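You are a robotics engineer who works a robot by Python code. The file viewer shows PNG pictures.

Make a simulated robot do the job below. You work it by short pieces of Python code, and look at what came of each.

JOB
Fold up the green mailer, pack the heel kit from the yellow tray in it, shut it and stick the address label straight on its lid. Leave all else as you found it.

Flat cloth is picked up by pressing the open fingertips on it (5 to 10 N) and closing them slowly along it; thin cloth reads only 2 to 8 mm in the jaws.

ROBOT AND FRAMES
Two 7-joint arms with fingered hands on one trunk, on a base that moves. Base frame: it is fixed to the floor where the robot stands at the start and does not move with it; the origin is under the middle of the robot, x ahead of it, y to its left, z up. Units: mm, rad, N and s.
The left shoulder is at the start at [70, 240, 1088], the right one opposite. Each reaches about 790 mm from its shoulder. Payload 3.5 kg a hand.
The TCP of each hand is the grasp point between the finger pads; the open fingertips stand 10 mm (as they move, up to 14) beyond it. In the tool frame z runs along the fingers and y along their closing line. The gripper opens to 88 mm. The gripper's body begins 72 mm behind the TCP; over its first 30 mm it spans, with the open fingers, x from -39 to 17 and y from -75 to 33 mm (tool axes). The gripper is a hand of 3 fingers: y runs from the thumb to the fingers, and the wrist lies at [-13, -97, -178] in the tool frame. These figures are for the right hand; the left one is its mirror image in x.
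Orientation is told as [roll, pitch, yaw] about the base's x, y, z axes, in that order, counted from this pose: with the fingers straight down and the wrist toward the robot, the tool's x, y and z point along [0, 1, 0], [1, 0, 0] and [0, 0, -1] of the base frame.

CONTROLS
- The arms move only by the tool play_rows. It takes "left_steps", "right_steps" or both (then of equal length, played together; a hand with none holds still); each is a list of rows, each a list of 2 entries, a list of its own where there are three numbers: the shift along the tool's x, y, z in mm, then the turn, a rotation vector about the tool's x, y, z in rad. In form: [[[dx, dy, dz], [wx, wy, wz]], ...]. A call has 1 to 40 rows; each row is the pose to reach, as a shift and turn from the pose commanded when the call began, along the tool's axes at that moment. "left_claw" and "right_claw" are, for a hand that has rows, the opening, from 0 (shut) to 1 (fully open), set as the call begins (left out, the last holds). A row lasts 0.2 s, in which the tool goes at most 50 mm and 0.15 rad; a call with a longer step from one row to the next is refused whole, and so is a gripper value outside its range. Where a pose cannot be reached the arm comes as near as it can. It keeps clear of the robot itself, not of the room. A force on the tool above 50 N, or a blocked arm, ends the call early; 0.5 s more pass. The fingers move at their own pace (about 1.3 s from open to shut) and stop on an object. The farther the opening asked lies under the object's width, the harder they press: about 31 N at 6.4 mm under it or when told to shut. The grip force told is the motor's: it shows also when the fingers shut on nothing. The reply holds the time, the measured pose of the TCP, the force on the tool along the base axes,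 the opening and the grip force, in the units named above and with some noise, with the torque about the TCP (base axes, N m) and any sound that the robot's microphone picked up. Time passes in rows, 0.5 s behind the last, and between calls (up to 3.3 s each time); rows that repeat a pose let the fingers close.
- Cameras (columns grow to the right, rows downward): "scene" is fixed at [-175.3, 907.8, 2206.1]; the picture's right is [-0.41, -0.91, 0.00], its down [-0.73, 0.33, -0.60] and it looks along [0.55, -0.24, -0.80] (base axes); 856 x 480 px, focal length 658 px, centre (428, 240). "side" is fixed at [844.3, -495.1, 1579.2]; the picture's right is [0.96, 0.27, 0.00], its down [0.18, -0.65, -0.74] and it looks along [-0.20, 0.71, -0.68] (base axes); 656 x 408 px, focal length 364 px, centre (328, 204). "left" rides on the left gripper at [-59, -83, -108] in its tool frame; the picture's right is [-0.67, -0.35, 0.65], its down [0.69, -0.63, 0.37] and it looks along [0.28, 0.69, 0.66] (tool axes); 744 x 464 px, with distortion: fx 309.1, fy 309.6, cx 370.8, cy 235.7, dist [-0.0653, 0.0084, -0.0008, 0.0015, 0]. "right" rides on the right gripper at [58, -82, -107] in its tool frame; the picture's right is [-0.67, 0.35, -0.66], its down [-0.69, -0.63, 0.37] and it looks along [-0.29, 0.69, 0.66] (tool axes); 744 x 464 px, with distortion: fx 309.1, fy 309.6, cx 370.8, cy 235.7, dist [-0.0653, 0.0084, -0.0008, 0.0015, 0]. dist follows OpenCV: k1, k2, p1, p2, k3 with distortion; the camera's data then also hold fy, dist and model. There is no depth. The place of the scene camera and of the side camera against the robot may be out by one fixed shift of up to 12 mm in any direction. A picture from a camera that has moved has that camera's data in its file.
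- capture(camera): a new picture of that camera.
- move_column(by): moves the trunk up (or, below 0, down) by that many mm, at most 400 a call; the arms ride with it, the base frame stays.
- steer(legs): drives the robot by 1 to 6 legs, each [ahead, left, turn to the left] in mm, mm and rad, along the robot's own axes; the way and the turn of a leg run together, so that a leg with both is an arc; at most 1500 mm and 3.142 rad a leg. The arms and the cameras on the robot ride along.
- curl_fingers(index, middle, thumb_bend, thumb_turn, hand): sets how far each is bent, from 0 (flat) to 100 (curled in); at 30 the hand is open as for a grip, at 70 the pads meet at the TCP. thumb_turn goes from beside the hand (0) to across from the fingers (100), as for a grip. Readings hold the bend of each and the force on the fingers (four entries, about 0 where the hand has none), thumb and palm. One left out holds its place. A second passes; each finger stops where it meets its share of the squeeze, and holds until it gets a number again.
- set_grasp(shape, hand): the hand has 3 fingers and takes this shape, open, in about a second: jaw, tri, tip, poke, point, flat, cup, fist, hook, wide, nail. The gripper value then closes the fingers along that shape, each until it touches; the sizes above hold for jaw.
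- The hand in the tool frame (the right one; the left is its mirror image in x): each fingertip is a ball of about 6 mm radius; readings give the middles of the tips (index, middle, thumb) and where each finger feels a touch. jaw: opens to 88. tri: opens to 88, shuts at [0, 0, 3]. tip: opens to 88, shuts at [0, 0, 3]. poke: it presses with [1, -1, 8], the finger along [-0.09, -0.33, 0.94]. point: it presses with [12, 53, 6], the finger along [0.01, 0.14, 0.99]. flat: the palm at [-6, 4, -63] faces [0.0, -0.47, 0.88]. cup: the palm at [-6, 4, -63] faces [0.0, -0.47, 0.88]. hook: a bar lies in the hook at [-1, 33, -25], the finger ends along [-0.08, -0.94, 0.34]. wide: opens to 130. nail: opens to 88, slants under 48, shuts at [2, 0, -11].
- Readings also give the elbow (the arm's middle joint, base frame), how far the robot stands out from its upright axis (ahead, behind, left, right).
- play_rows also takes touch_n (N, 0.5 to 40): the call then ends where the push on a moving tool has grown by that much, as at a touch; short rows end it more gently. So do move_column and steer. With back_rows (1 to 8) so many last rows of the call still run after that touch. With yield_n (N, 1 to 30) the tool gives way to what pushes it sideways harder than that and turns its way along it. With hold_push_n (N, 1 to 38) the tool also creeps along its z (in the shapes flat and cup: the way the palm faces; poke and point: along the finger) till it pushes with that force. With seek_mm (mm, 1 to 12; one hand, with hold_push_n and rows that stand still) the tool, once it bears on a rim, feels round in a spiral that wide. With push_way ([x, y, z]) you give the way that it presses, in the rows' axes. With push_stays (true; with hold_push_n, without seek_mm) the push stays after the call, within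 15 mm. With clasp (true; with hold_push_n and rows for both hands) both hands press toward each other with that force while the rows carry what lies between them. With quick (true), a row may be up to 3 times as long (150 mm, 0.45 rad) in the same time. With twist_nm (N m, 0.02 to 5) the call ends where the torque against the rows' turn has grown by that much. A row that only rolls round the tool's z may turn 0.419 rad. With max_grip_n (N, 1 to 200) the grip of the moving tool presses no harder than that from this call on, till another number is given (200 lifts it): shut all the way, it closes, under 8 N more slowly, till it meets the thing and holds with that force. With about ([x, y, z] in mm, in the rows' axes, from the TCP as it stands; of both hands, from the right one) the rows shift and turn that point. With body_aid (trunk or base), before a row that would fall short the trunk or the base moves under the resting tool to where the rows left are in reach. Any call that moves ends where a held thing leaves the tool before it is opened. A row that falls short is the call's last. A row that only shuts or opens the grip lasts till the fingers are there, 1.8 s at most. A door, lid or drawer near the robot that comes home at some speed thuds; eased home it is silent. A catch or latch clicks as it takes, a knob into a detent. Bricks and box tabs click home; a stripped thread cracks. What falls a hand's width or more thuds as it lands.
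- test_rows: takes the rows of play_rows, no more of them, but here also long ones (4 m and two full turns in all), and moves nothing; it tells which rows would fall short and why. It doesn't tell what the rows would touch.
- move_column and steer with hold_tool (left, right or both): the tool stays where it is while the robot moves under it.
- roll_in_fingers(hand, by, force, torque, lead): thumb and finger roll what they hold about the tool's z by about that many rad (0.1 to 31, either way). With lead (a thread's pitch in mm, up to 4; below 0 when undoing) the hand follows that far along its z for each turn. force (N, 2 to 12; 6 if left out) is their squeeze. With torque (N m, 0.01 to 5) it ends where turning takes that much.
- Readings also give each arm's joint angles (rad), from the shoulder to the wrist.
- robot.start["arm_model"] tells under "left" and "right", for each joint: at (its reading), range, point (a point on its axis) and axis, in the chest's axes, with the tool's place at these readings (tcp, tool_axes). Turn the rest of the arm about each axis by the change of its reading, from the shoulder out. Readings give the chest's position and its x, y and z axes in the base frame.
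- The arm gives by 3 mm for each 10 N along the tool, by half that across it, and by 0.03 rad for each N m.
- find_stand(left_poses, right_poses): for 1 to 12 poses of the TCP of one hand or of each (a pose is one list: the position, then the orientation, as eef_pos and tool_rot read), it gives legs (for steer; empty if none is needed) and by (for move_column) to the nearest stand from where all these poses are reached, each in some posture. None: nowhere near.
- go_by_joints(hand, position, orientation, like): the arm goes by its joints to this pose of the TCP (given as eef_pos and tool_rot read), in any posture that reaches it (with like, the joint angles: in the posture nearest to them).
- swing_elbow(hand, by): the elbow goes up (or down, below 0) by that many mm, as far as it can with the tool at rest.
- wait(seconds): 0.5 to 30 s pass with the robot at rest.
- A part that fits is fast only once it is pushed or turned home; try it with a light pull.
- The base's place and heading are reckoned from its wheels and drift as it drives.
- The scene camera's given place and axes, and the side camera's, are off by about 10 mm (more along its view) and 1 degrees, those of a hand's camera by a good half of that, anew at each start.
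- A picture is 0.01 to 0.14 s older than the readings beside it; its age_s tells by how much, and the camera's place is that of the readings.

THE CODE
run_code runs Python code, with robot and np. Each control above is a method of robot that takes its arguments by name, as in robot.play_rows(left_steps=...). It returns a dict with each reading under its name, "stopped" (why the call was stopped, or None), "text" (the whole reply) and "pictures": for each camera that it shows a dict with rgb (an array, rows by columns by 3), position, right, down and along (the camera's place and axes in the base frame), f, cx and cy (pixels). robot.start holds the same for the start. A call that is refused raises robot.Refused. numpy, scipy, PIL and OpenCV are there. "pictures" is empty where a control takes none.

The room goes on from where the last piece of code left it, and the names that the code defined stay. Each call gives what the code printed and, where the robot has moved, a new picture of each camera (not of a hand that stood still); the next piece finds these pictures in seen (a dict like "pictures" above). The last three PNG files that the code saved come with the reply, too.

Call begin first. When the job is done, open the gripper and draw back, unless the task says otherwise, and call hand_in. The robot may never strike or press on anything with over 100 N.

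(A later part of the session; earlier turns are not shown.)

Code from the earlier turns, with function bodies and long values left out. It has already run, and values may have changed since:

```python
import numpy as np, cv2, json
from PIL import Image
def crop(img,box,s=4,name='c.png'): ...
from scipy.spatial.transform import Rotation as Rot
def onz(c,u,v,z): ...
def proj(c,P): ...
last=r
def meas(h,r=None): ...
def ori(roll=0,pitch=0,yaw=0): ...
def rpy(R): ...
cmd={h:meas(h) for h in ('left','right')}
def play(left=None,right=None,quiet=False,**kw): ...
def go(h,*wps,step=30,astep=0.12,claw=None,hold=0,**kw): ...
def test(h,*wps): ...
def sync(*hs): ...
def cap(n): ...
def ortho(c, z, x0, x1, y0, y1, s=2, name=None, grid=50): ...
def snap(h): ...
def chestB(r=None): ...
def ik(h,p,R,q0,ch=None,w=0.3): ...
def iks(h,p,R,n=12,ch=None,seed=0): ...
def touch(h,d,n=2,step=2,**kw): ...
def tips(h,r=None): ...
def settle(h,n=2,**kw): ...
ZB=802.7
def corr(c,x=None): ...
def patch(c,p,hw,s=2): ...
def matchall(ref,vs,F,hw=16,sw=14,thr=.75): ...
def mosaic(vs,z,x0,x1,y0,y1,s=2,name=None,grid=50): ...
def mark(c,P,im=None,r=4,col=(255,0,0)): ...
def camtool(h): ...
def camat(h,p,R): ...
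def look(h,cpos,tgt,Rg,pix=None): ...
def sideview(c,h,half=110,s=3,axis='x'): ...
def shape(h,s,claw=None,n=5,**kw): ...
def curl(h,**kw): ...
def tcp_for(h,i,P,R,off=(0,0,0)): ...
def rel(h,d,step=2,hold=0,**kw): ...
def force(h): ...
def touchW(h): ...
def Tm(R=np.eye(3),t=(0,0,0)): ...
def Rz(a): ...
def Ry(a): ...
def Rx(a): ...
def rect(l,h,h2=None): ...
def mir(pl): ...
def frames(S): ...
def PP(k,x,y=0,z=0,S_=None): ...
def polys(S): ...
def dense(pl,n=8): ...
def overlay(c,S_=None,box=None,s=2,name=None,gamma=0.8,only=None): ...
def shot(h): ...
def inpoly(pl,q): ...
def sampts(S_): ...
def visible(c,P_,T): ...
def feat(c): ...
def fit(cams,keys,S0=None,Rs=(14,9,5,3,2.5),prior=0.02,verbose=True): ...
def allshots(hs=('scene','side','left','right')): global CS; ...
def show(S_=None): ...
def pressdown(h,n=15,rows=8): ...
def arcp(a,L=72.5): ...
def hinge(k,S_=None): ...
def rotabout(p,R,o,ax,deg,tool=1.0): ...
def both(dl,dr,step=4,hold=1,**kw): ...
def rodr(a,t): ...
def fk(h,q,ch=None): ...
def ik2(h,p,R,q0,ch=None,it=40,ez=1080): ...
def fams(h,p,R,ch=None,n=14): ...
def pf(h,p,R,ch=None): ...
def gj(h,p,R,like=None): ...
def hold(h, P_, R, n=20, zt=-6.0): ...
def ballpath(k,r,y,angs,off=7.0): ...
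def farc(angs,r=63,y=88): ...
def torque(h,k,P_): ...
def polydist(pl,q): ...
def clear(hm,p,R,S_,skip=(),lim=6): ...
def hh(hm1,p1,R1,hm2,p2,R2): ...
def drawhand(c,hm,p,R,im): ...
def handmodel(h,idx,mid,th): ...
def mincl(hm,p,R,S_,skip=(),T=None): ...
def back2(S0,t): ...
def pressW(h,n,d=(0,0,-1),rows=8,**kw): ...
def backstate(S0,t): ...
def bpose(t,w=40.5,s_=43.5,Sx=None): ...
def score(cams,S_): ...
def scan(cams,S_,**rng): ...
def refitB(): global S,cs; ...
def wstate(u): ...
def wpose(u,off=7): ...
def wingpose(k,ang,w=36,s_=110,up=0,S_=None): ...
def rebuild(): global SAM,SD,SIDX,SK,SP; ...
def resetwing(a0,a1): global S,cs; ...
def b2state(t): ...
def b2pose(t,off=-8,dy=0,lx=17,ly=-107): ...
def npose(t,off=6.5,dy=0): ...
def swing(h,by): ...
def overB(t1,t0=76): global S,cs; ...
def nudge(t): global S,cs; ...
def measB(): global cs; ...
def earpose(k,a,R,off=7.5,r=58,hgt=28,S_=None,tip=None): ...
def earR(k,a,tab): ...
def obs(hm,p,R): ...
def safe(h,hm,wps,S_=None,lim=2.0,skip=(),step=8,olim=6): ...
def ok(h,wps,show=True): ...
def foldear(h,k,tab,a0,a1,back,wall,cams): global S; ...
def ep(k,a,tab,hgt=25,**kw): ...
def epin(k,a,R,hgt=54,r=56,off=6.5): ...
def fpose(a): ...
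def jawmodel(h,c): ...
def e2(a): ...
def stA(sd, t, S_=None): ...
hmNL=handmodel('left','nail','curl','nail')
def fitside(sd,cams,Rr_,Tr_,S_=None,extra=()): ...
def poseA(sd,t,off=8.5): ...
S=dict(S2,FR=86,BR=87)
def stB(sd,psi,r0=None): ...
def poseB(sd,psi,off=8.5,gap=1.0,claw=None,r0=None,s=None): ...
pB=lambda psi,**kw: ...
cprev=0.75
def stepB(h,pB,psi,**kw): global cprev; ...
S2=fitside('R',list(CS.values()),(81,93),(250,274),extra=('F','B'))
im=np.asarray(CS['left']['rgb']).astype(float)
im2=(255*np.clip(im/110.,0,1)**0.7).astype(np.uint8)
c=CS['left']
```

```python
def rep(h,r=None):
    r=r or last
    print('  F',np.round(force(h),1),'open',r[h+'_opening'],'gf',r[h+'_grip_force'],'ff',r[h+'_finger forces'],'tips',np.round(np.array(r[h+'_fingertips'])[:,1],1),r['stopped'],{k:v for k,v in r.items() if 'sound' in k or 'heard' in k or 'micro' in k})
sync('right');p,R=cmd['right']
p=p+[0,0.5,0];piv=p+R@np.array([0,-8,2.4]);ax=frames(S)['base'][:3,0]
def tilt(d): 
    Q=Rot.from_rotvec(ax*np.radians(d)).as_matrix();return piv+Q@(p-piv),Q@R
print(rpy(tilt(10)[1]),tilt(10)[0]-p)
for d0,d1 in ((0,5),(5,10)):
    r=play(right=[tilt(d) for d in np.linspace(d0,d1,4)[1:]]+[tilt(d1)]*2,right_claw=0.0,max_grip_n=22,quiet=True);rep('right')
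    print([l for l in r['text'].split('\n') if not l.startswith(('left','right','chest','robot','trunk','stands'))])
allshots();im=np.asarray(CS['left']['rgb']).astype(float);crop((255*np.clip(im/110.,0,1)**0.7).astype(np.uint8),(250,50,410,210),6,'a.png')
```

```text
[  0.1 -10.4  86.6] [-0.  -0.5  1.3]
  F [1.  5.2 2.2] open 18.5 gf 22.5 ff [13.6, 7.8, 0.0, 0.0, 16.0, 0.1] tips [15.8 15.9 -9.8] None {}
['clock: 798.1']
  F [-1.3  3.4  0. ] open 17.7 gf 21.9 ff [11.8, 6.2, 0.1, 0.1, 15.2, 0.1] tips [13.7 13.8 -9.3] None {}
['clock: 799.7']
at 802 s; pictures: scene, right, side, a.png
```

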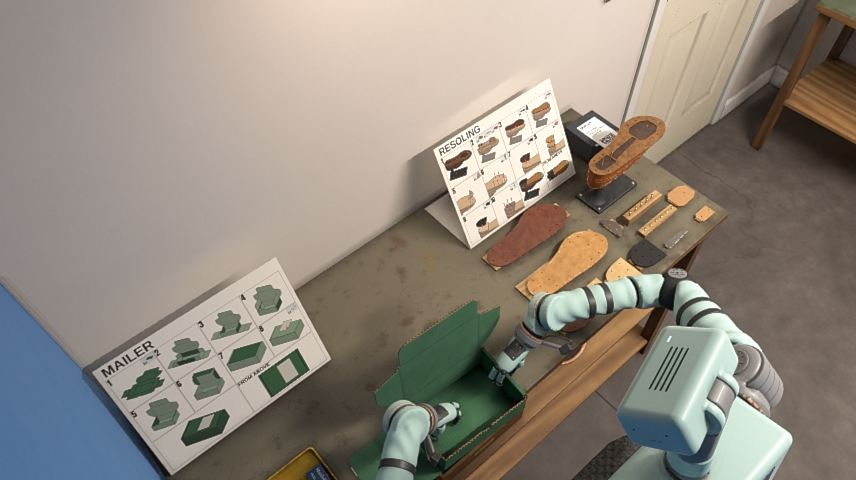

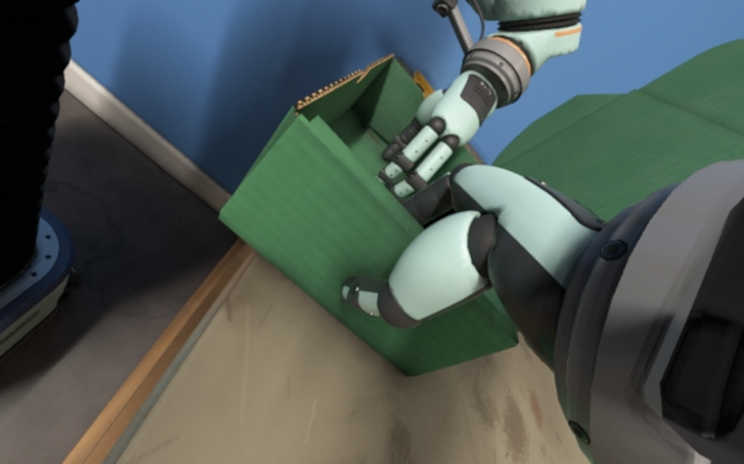

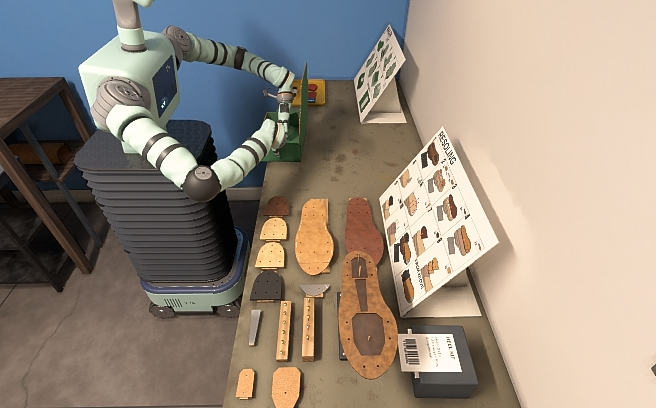

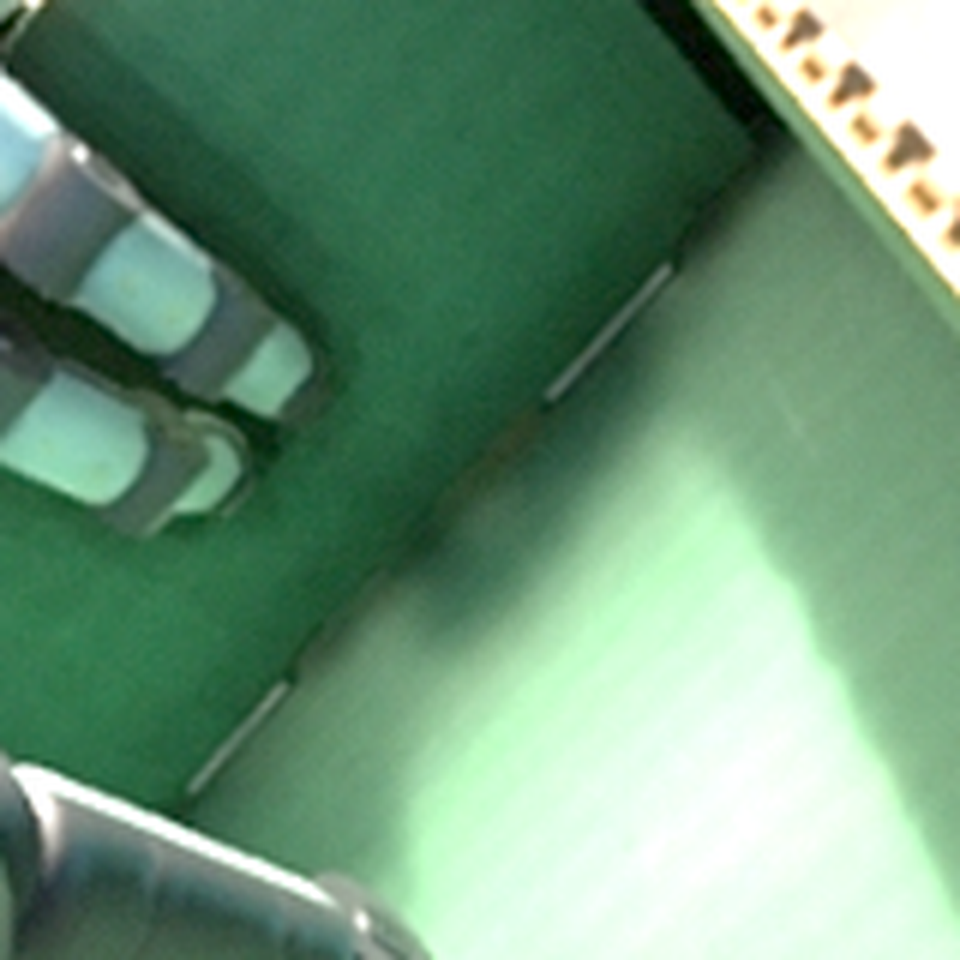

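```python
def basepos(c,uv,z=ZB+2):
    P=onz(c,*uv,z);T=frames(S)['base'];return np.round(T[:3,:3].T@(P-T[:3,3]),1)
print(basepos(CS['left'],(250+550/6,50+398/6)))
for d0,d1,g in ((10,14,26),(14,17,31)):
    r=play(right=[tilt(d) for d in np.linspace(d0,d1,4)[1:]]+[tilt(d1)]*3,right_claw=0.0,max_grip_n=g,quiet=True);rep('right')
    ex=[l for l in r['text'].split('\n') if not l.startswith(('left','right','chest','robot','trunk','stands','clock'))];print(ex)
    if ex: break
allshots();im=np.asarray(CS['left']['rgb']).astype(float);crop((255*np.clip(im/110.,0,1)**0.7).astype(np.uint8),(250,50,410,210),6,'a.png')
```

```text
[ -28.2 -103.3    2.5]
  F [ 1.  -1.6  0.3] open 9.4 gf 25.9 ff [13.3, 7.0, 0.0, 0.0, 22.3, 0.0] tips [ 9.5  8.9 -7.4] None {}
[]
  F [-2.2 -1.2 -0.1] open 8.5 gf 30.5 ff [16.1, 12.3, 0.1, 0.0, 29.6, 0.1] tips [ 8.2  9.6 -7. ] None {}
[]
at 804 s; pictures: scene, right, side, a.png
```

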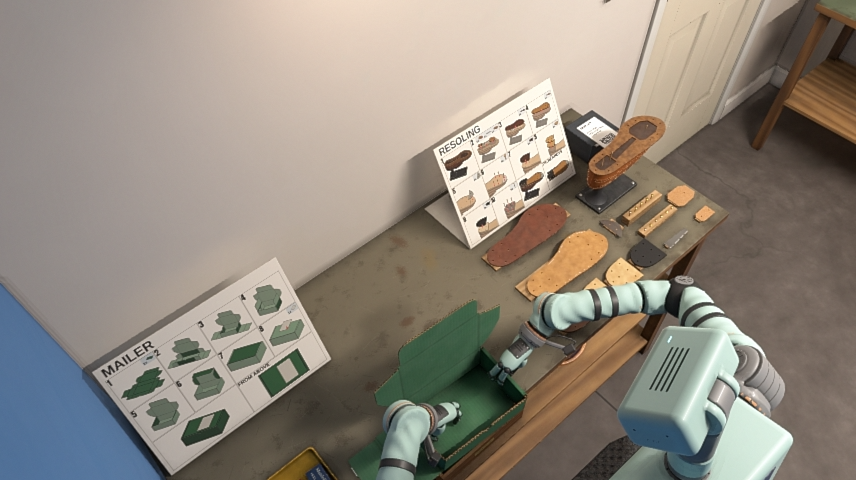

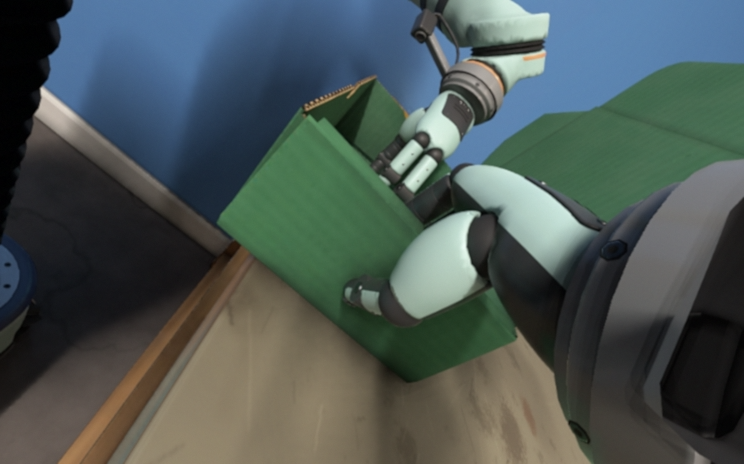

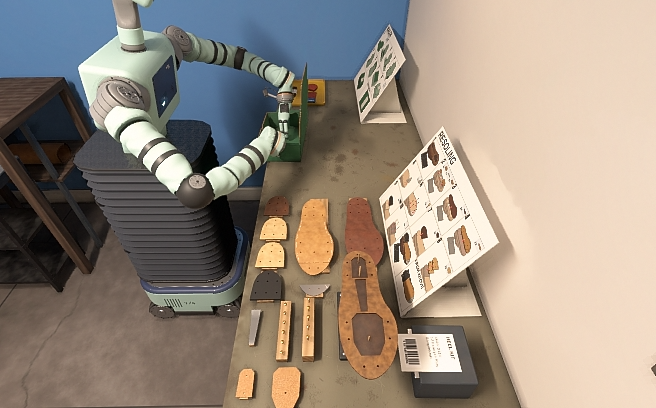

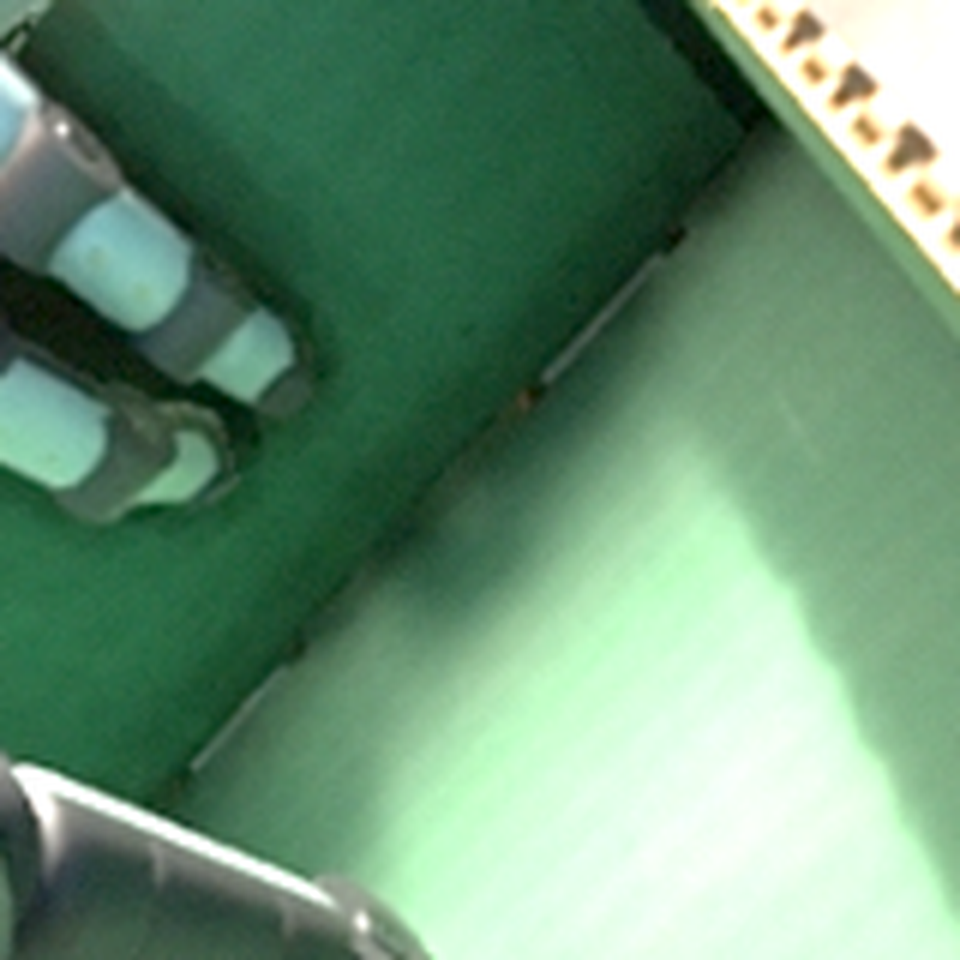

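```python
print(basepos(CS['left'],(250+546/6,50+380/6)))
for d0,d1,g in ((17,10,24),(10,3,24),(3,-3,24)):
    r=play(right=[tilt(d) for d in np.linspace(d0,d1,5)[1:]]+[tilt(d1)]*2,right_claw=0.0,max_grip_n=g,quiet=True);rep('right')
    ex=[l for l in r['text'].split('\n') if not l.startswith(('left','right','chest','robot','trunk','stands','clock'))];print(ex)
    if ex: break
allshots();im=np.asarray(CS['left']['rgb']).astype(float);crop((255*np.clip(im/110.,0,1)**0.7).astype(np.uint8),(250,50,410,210),6,'a.png')
```

```text
[ -28.5 -107.5    2.5]
  F [1.3 0.9 0.1] open 8.9 gf 24.1 ff [14.8, 8.4, 0.1, 0.0, 21.8, 0.1] tips [ 7.6  8.3 -8.1] None {}
[]
  F [1.4 1.  5.1] open 9.1 gf 24.7 ff [12.1, 9.1, 0.0, 0.0, 19.6, 0.0] tips [ 8.1  8.6 -8.1] None {}
[]
  F [-2.   2.2  4. ] open 9.1 gf 23.8 ff [10.4, 11.2, 0.0, 0.0, 20.1, 0.0] tips [ 6.8  6.6 -9.7] None {}
[]
at 809 s; pictures: scene, right, side, a.png
```

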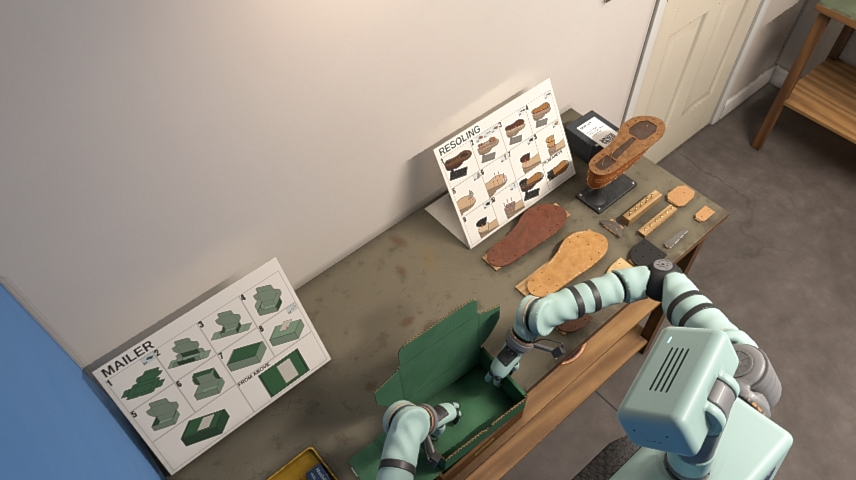

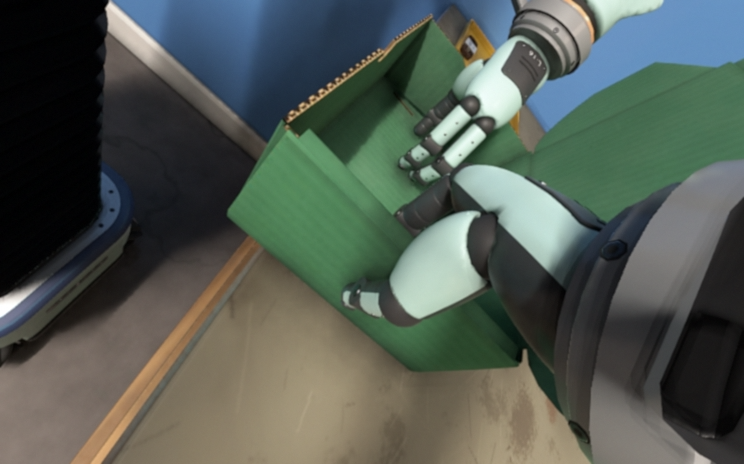

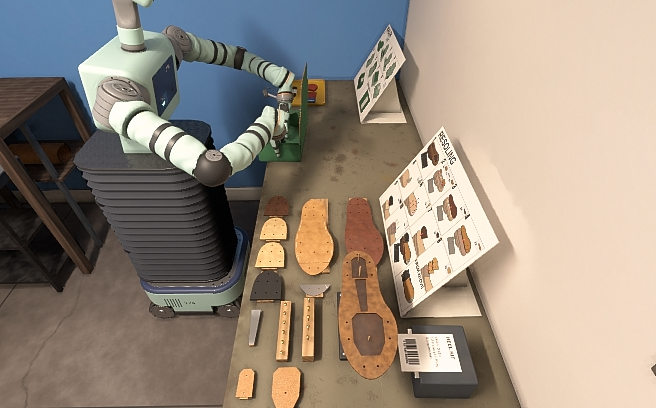

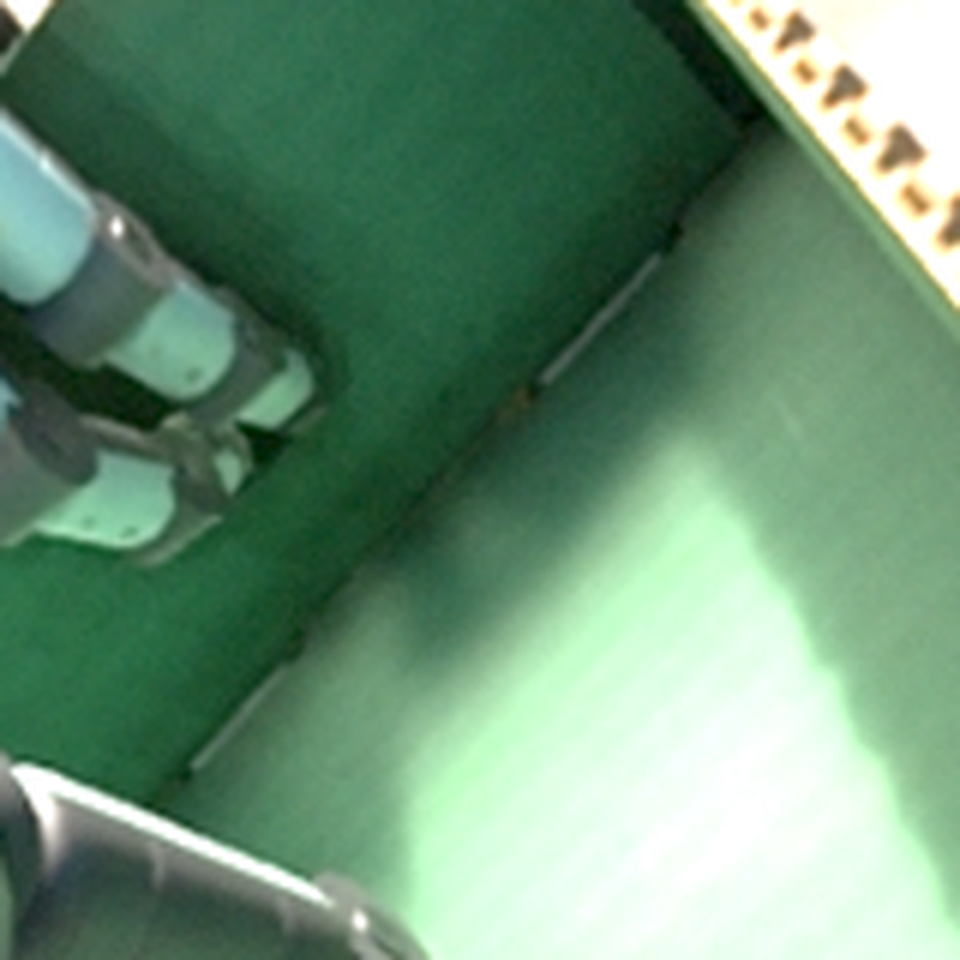

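```python
def avg(h,n=8):
    cs=[shot(h) for i in range(n)];c=dict(cs[0]);c['rgb']=np.mean([np.asarray(x['rgb'],float) for x in cs],0);return c
def plane_view(c,o,ex,ey,w,hgt,s=8,gain=110.,name=None):
    uu,vv=np.meshgrid(np.arange(int(w*s)),np.arange(int(hgt*s)))
    P=o+(uu[...,None]/s)*ex+((hgt-vv[...,None]/s))*ey
    q=proj(c,P.reshape(-1,3)).reshape(*uu.shape,2).astype(np.float32)
    im=cv2.remap(np.asarray(c['rgb'],np.float32),q[...,0],q[...,1],cv2.INTER_CUBIC)
    im=(255*np.clip(im/gain,0,1)**0.7).astype(np.uint8)
    if name: Image.fromarray(im).save(name)
    return im
c=avg('left');T=frames(S)['base']
im=plane_view(c,PP('base',80,-108,-12),-T[:3,0],T[:3,2],160,45,9,70.,'a.png')
print(last['text'][-400:])
```

```text
, -1.131, 1.801, 1.74, -1.148, -0.028]
right_elbow: [367.2, 127.2, 1030.4]
right joints allow a turn about the tool's z of: [1.92, -4.189]
trunk travel left (down, up): [-205.0, 250.0]
robot x, y, heading: [-54.6, 393.6, 0.282]
stands out: [513.0, 263.0, 521.0, 434.0]
chest position: [-35.7, 397.8, 1126.3]
chest axes: [[0.9465, 0.2771, -0.1655], [-0.281, 0.9597, -0.0003], [0.1587, 0.0468, 0.9862]]
at 809 s; pictures: a.png
```

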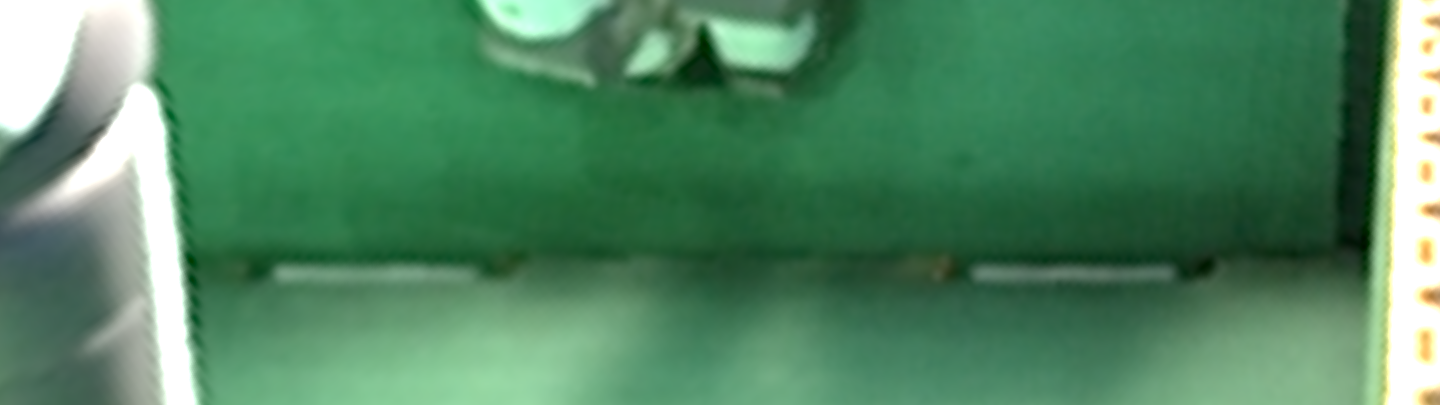

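```python
def extra(r): return [l for l in r['text'].split('\n') if not l.startswith(('left_','right_','left j','right j','chest','robot x','trunk','stands','clock'))]
r=play(right=[tilt(0)]*5,right_claw=0.2,quiet=True);rep('right');print(extra(r))
c=avg('left');im=plane_view(c,PP('base',80,-108,-12),-T[:3,0],T[:3,2],160,45,9,70.,'a.png')
```

```text
F [ 0.4 -0.7 -0.5] open 17.5 gf 0.0 ff [0.0, 0.1, 0.1, 0.1, 0.0, 0.1] tips [ 11.   11.3 -13.6] None {'heard': 'click, click'}
['heard: click, click']
at 810 s; pictures: scene, right, side, a.png
```

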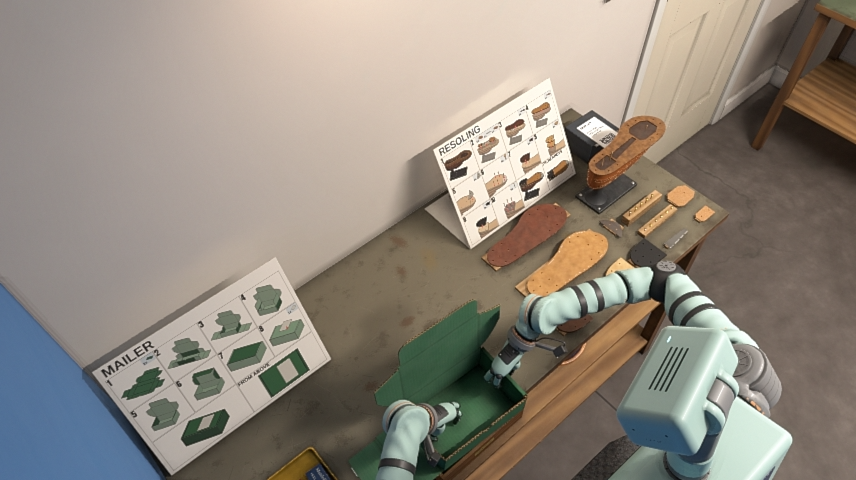

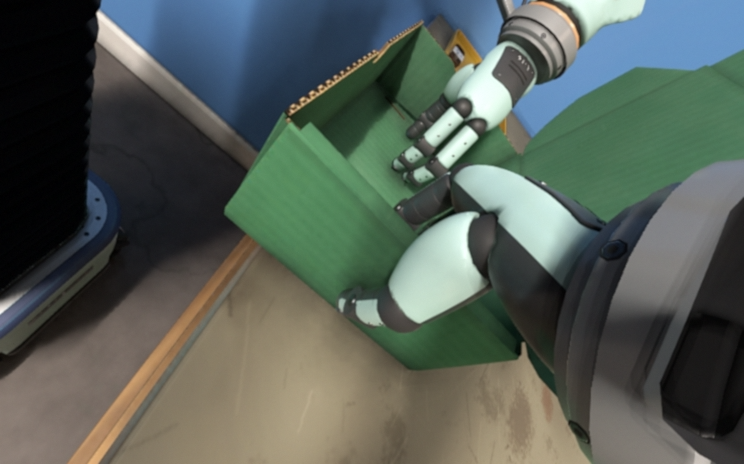

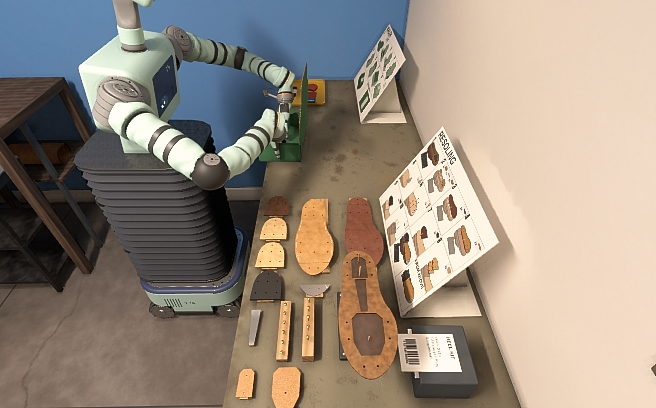

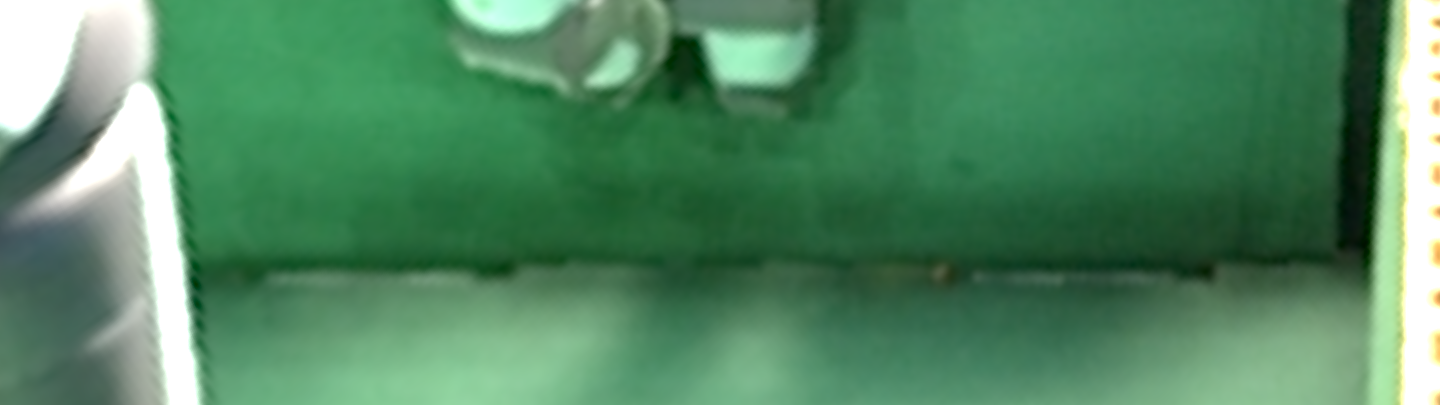

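```python
S.update(R=90,Rr=88,Ri=92,FR=90,BR=90,F=87.5,B=88.7)
sync();p,R=cmd['left']
go('left',(p+[0,0,15],R),(p+[-5,-5,130],R),([480,680,960],ori(0,-25,-78)),step=20,quiet=True)
allshots();S=fit(list(CS.values()),['x','y','yaw','F','B','lid','FL','BL'],S,Rs=(5,3,2.5))
p,R=cmd['right'];tp=tips('right');mid=(tp[0]+tp[1])/4+tp[2]/2;T=frames(S)['base'];print(T[:3,:3].T@(p-T[:3,3]),T[:3,:3].T@(mid-T[:3,3]))
r=play(right=[cmd['right']]*5,right_claw=0.0,max_grip_n=16,quiet=True);rep('right')
def boxmove(h,x,y,yaw,n=None,dz=0):
    p,R=cmd[h];c0=np.array([S['x'],S['y'],0]);c1=np.array([x,y,0]);dy=yaw-S['yaw']
    n=n or int(max(np.linalg.norm(c1-c0)/6,abs(dy)/.8))+1
    return [(c0+(c1-c0)*t+Rz(dy*t)@(p-c0)+[0,0,dz*min(1,4*t,4*(1-t))],Rz(dy*t)@R) for t in np.linspace(0,1,n+1)[1:]]
ps=boxmove('right',513,420,3.8);assert ok('right',ps);play(right=ps+[ps[-1]]*2)
allshots();S=fit(list(CS.values()),['x','y','yaw','F','B','lid'],dict(S,x=513,y=420,yaw=3.8),Rs=(9,5,3,2.5));show(S)
```

```text
fit {'x': 513.4, 'y': 482.4, 'yaw': -3.0, 'F': 88.2, 'B': 88.1, 'lid': -2.7, 'FL': 84.5, 'BL': 84.9} med 0.4 n 1713 {'F': 200, 'B': 186, 'lid': 191, 'FL': 99, 'BL': 99}
[  -2.4 -113.8   31.3] [  -0.7 -113.9   27.2]
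  F [ 0.8  0.2 -0.2] open 7.3 gf 16.1 ff [9.6, 4.2, 0.1, 0.0, 13.4, 0.1] tips [ 7.4  9.4 -7.4] None {}
t=819.1 stopped=None robotB [ 57.5 393.2  -0.1] out [535.0, 263.0, 599.0, 481.0] trunk [-205.0, 250.0]
  right p [517.8 307.  831.7] rpy [ 0.  -0.1 93.3] F [ 0.3 -0.2 -0.9] open 7.7 gf 16.3 ff [9.9, 4.1, 0.0, 0.1, 13.8, 0.0] elb [ 364.1  -19.9 1030.1]
  >> right joints allow a turn about the tool's z of: [2.094, -3.84]
fit {'x': 513.2, 'y': 419.8, 'yaw': 3.4, 'F': 88.4, 'B': 87.9, 'lid': -1.8} med 0.33 n 1630 {'F': 199, 'B': 172, 'lid': 136}
at 819 s; pictures: scene, right, left, side, a.png, b.png, c.png
```

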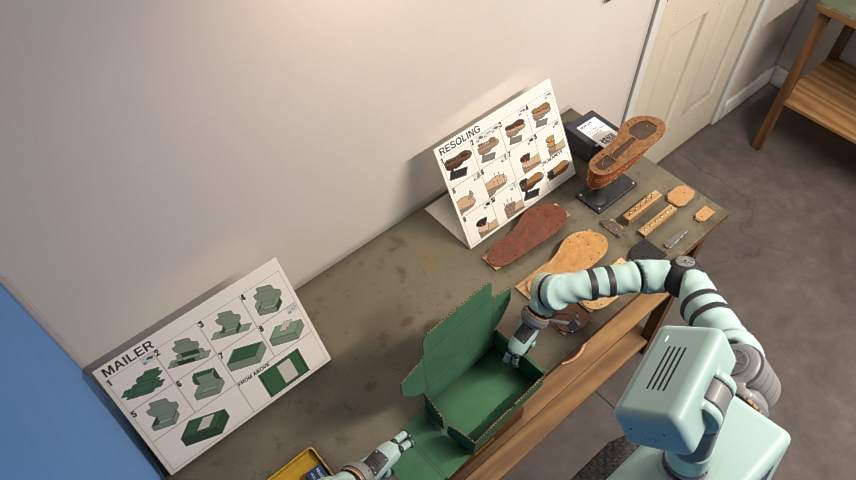

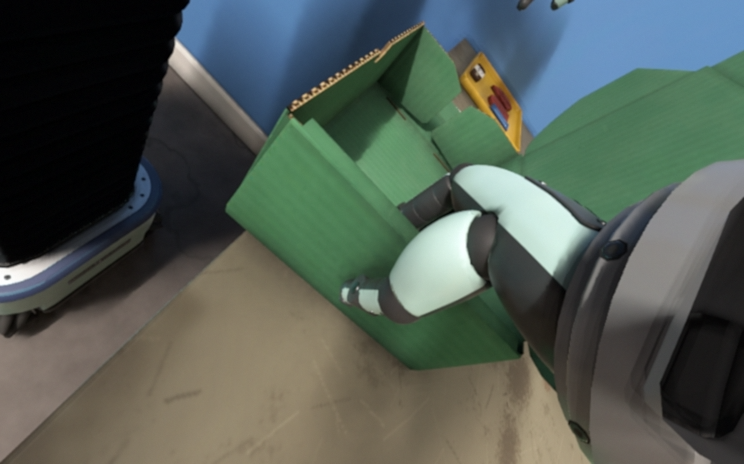

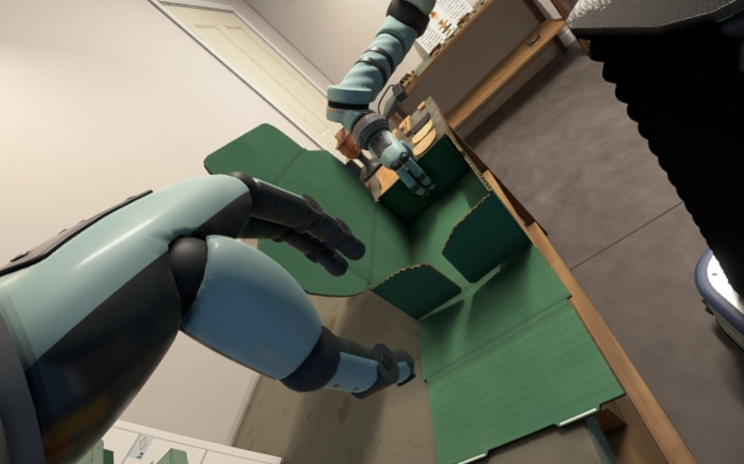

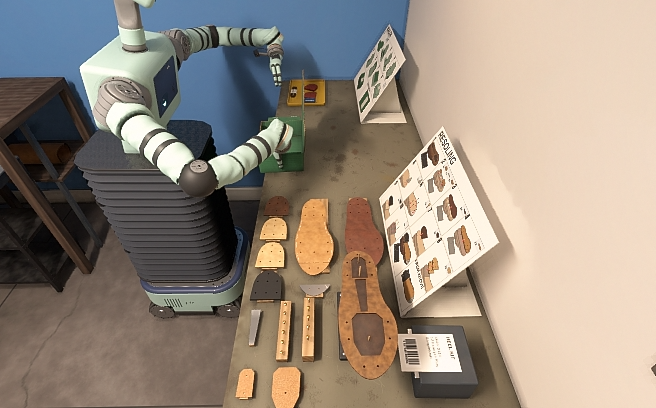

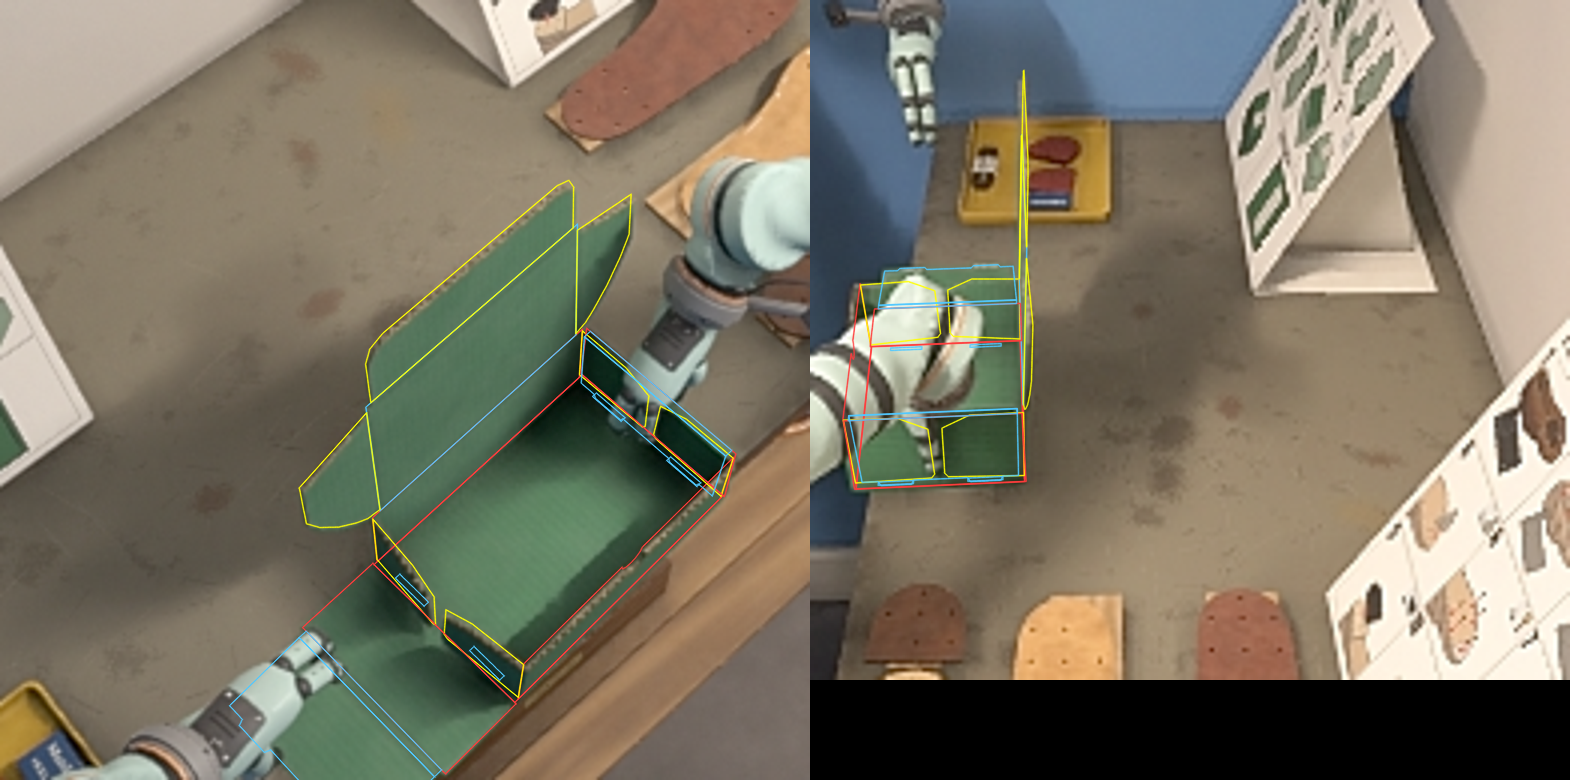

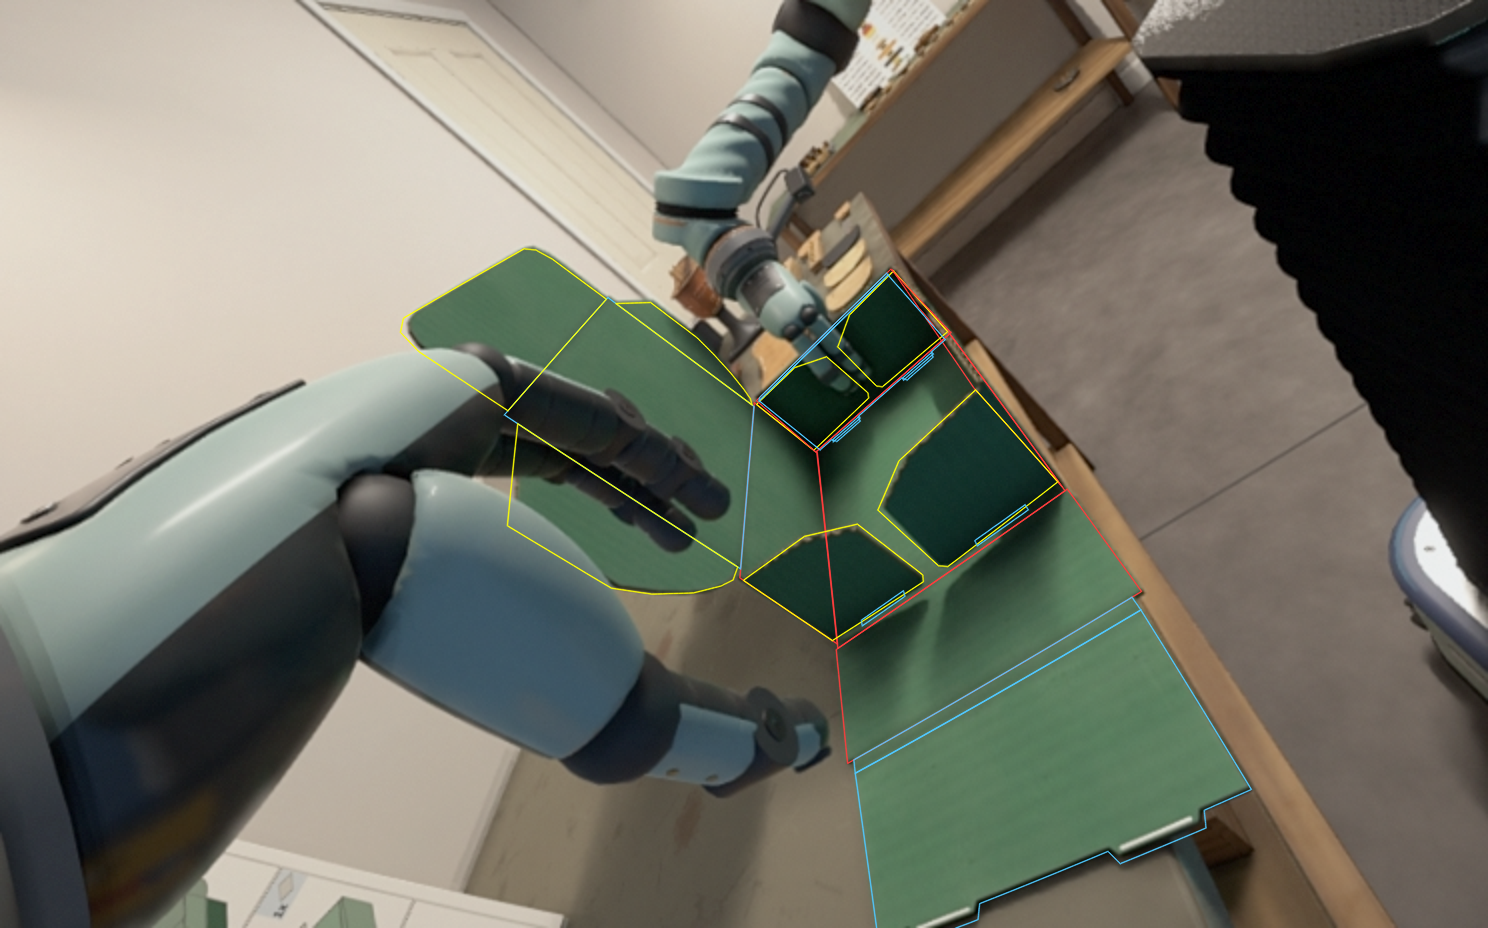

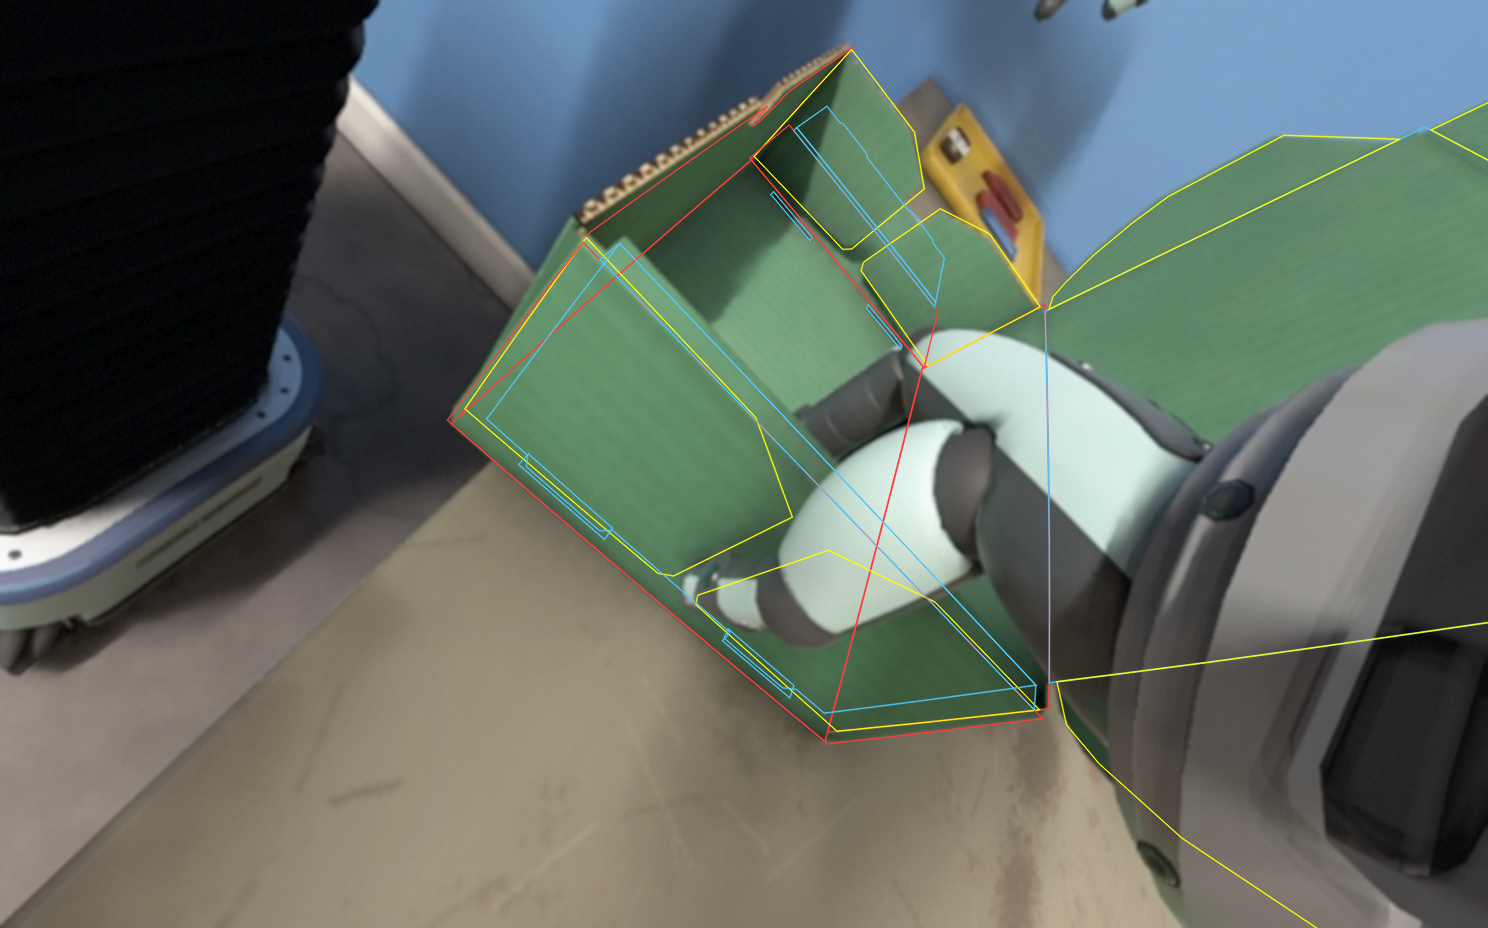

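```python
settle('right',4,right_claw=0.6)
hmR=jawmodel('right',0.6)
p,R=cmd['right'];Rh=ori(0,1.5,88);ph=PP('base',-5,-52);ph[2]=ZB+9
print(clear(hmR,ph,Rh,S,lim=20))
wps=[(p+[0,0,70],R),([ph[0],ph[1],902],Rh),(ph+[0,0,10],Rh)]
safe('right',hmR,wps);go('right',*wps,step=20,hold=1,quiet=True)
touch('right',[0,0,-18],3,step=1.5,quiet=True)
play(right=[cmd['right']]*7,hold_push_n=18,push_stays=True)
go('left',([455,640,950],ori(0,-25,-78)),quiet=True)
shape('left','nail',0.5,n=4);print(last['left_fingertips'])
allshots();S=fit(list(CS.values()),['x','y','yaw','F','B','lid','FL','BL'],S,Rs=(4,3,2.5))
p0,R0=poseA('L',0,off=12.5);p1=p0+frames(S)['base'][:3,1]*27
wps=[(p1+[0,0,60],R0),(p1,R0)]
safe('left',hmNL,wps);assert ok('left',wps+[poseA('L',t) for t in range(0,141,10)])
for t in (0,20,60,90,140):
    p,R=poseA('L',t);print(t,np.round(p),clear(hmNL,p,R,stA('L',t),lim=9),obs(hmNL,p,R),hh(hmNL,p,R,hmR,*meas('right')))
go('left',*wps,step=15,hold=2)
allshots();S=fit(list(CS.values()),['x','y','yaw'],S,Rs=(4,3,2.5));overlay(CS['left'],S,None,2,'b.png')
```

```text
{'midtip/base': -0.5, 'thtip/base': 1.9, 'idx/base': 8.4, 'th/base': 16.4, 'mid/base': 8.4, 'idxtip/base': -0.5, 'th/FR': 16.3, 'thtip/FR': 16.8, 'thm/FR': 15.6, 'th/BR': 19.9, 'thm/BR': 19.0, 'th/R': 19.7, 'thm/R': 18.8, 'thm/Rr': 13.2, 'th/Ri': 11.3, 'thtip/Ri': 11.8, 'thm/Ri': 10.4, 'midtip/table': 1.2, 'thtip/table': 3.6, 'idx/table': 10.1, 'th/table': 18.1, 'mid/table': 10.1, 'idxtip/table': 1.2}
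min clearance 9.5 (98.3, 'soles', 'th')
t=828.2 stopped=None robotB [ 57.6 393.2  -0.1] out [516.0, 263.0, 598.0, 438.0] trunk [-204.0, 251.0]
  right p [510.6 367.3 812.7] rpy [-0.2  0.2 88.2] F [ 1.1 -3.4 18.6] open 53.1 gf 0.0 ff [9.8, 8.5, 0.0, 0.1, 0.0, 0.0] elb [ 383.    17.3 1017.9]
  >> right joints allow a turn about the tool's z of: [2.094, -4.014]
[[0.0, 27.6, -11.1], [8.2, -3.1, -39.0], [-0.3, -27.6, -10.6]]
fit {'x': 513.6, 'y': 420.5, 'yaw': 3.3, 'F': 88.0, 'B': 88.3, 'lid': -2.4, 'FL': 85.8, 'BL': 85.2} med 0.38 n 1584 {'F': 209, 'B': 189, 'lid': 149, 'FL': 91, 'BL': 101}
min clearance 9.3 (38.0, 'tray', 'flange')
0 [444. 646. 802.] {'th/Li': 3.6, 'thtip/Li': 0.4} (45.5, 'tray', 'wrist') (204.0, 'idx', 'idx')
20 [448. 631. 867.] {'th/Li': 6.7, 'thtip/Li': 0.6} (97.6, 'tray', 'wrist') (196.0, 'idx', 'idx')
60 [472. 539. 930.] {'thtip/Li': 1.1, 'mid/Li': 5.8, 'midtip/Li': 5.7} (195.8, 'tray', 'wrist') (129.3, 'idx', 'idx')
90 [486. 474. 926.] {'thtip/Li': 1.2} (245.4, 'tray', 'wrist') (75.4, 'idx', 'palm')
140 [497. 450. 887.] {'th/Li': -3.4, 'thtip/Li': -2.9} (234.3, 'tray', 'wrist') (28.3, 'idx', 'palm')
t=835.3 stopped=None robotB [ 57.5 393.2  -0.1] out [515.0, 263.0, 550.0, 438.0] trunk [-204.0, 251.0]
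  left p [443.4 672.  798.2] rpy [ -0.  -36.3 -79.8] F [ 0.5 -0.5  0.1] open 43.1 gf 0.1 ff [0.0, 0.0, 0.0, 0.0, 0.0, 0.0] elb [140.2 875.5 939.5]
  >> left joints allow a turn about the tool's z of: [3.316, -1.047]
fit {'x': 512.9, 'y': 420.9, 'yaw': 3.2} med 0.39 n 1472 {}
at 835 s; pictures: scene, right, left, side, b.png
```

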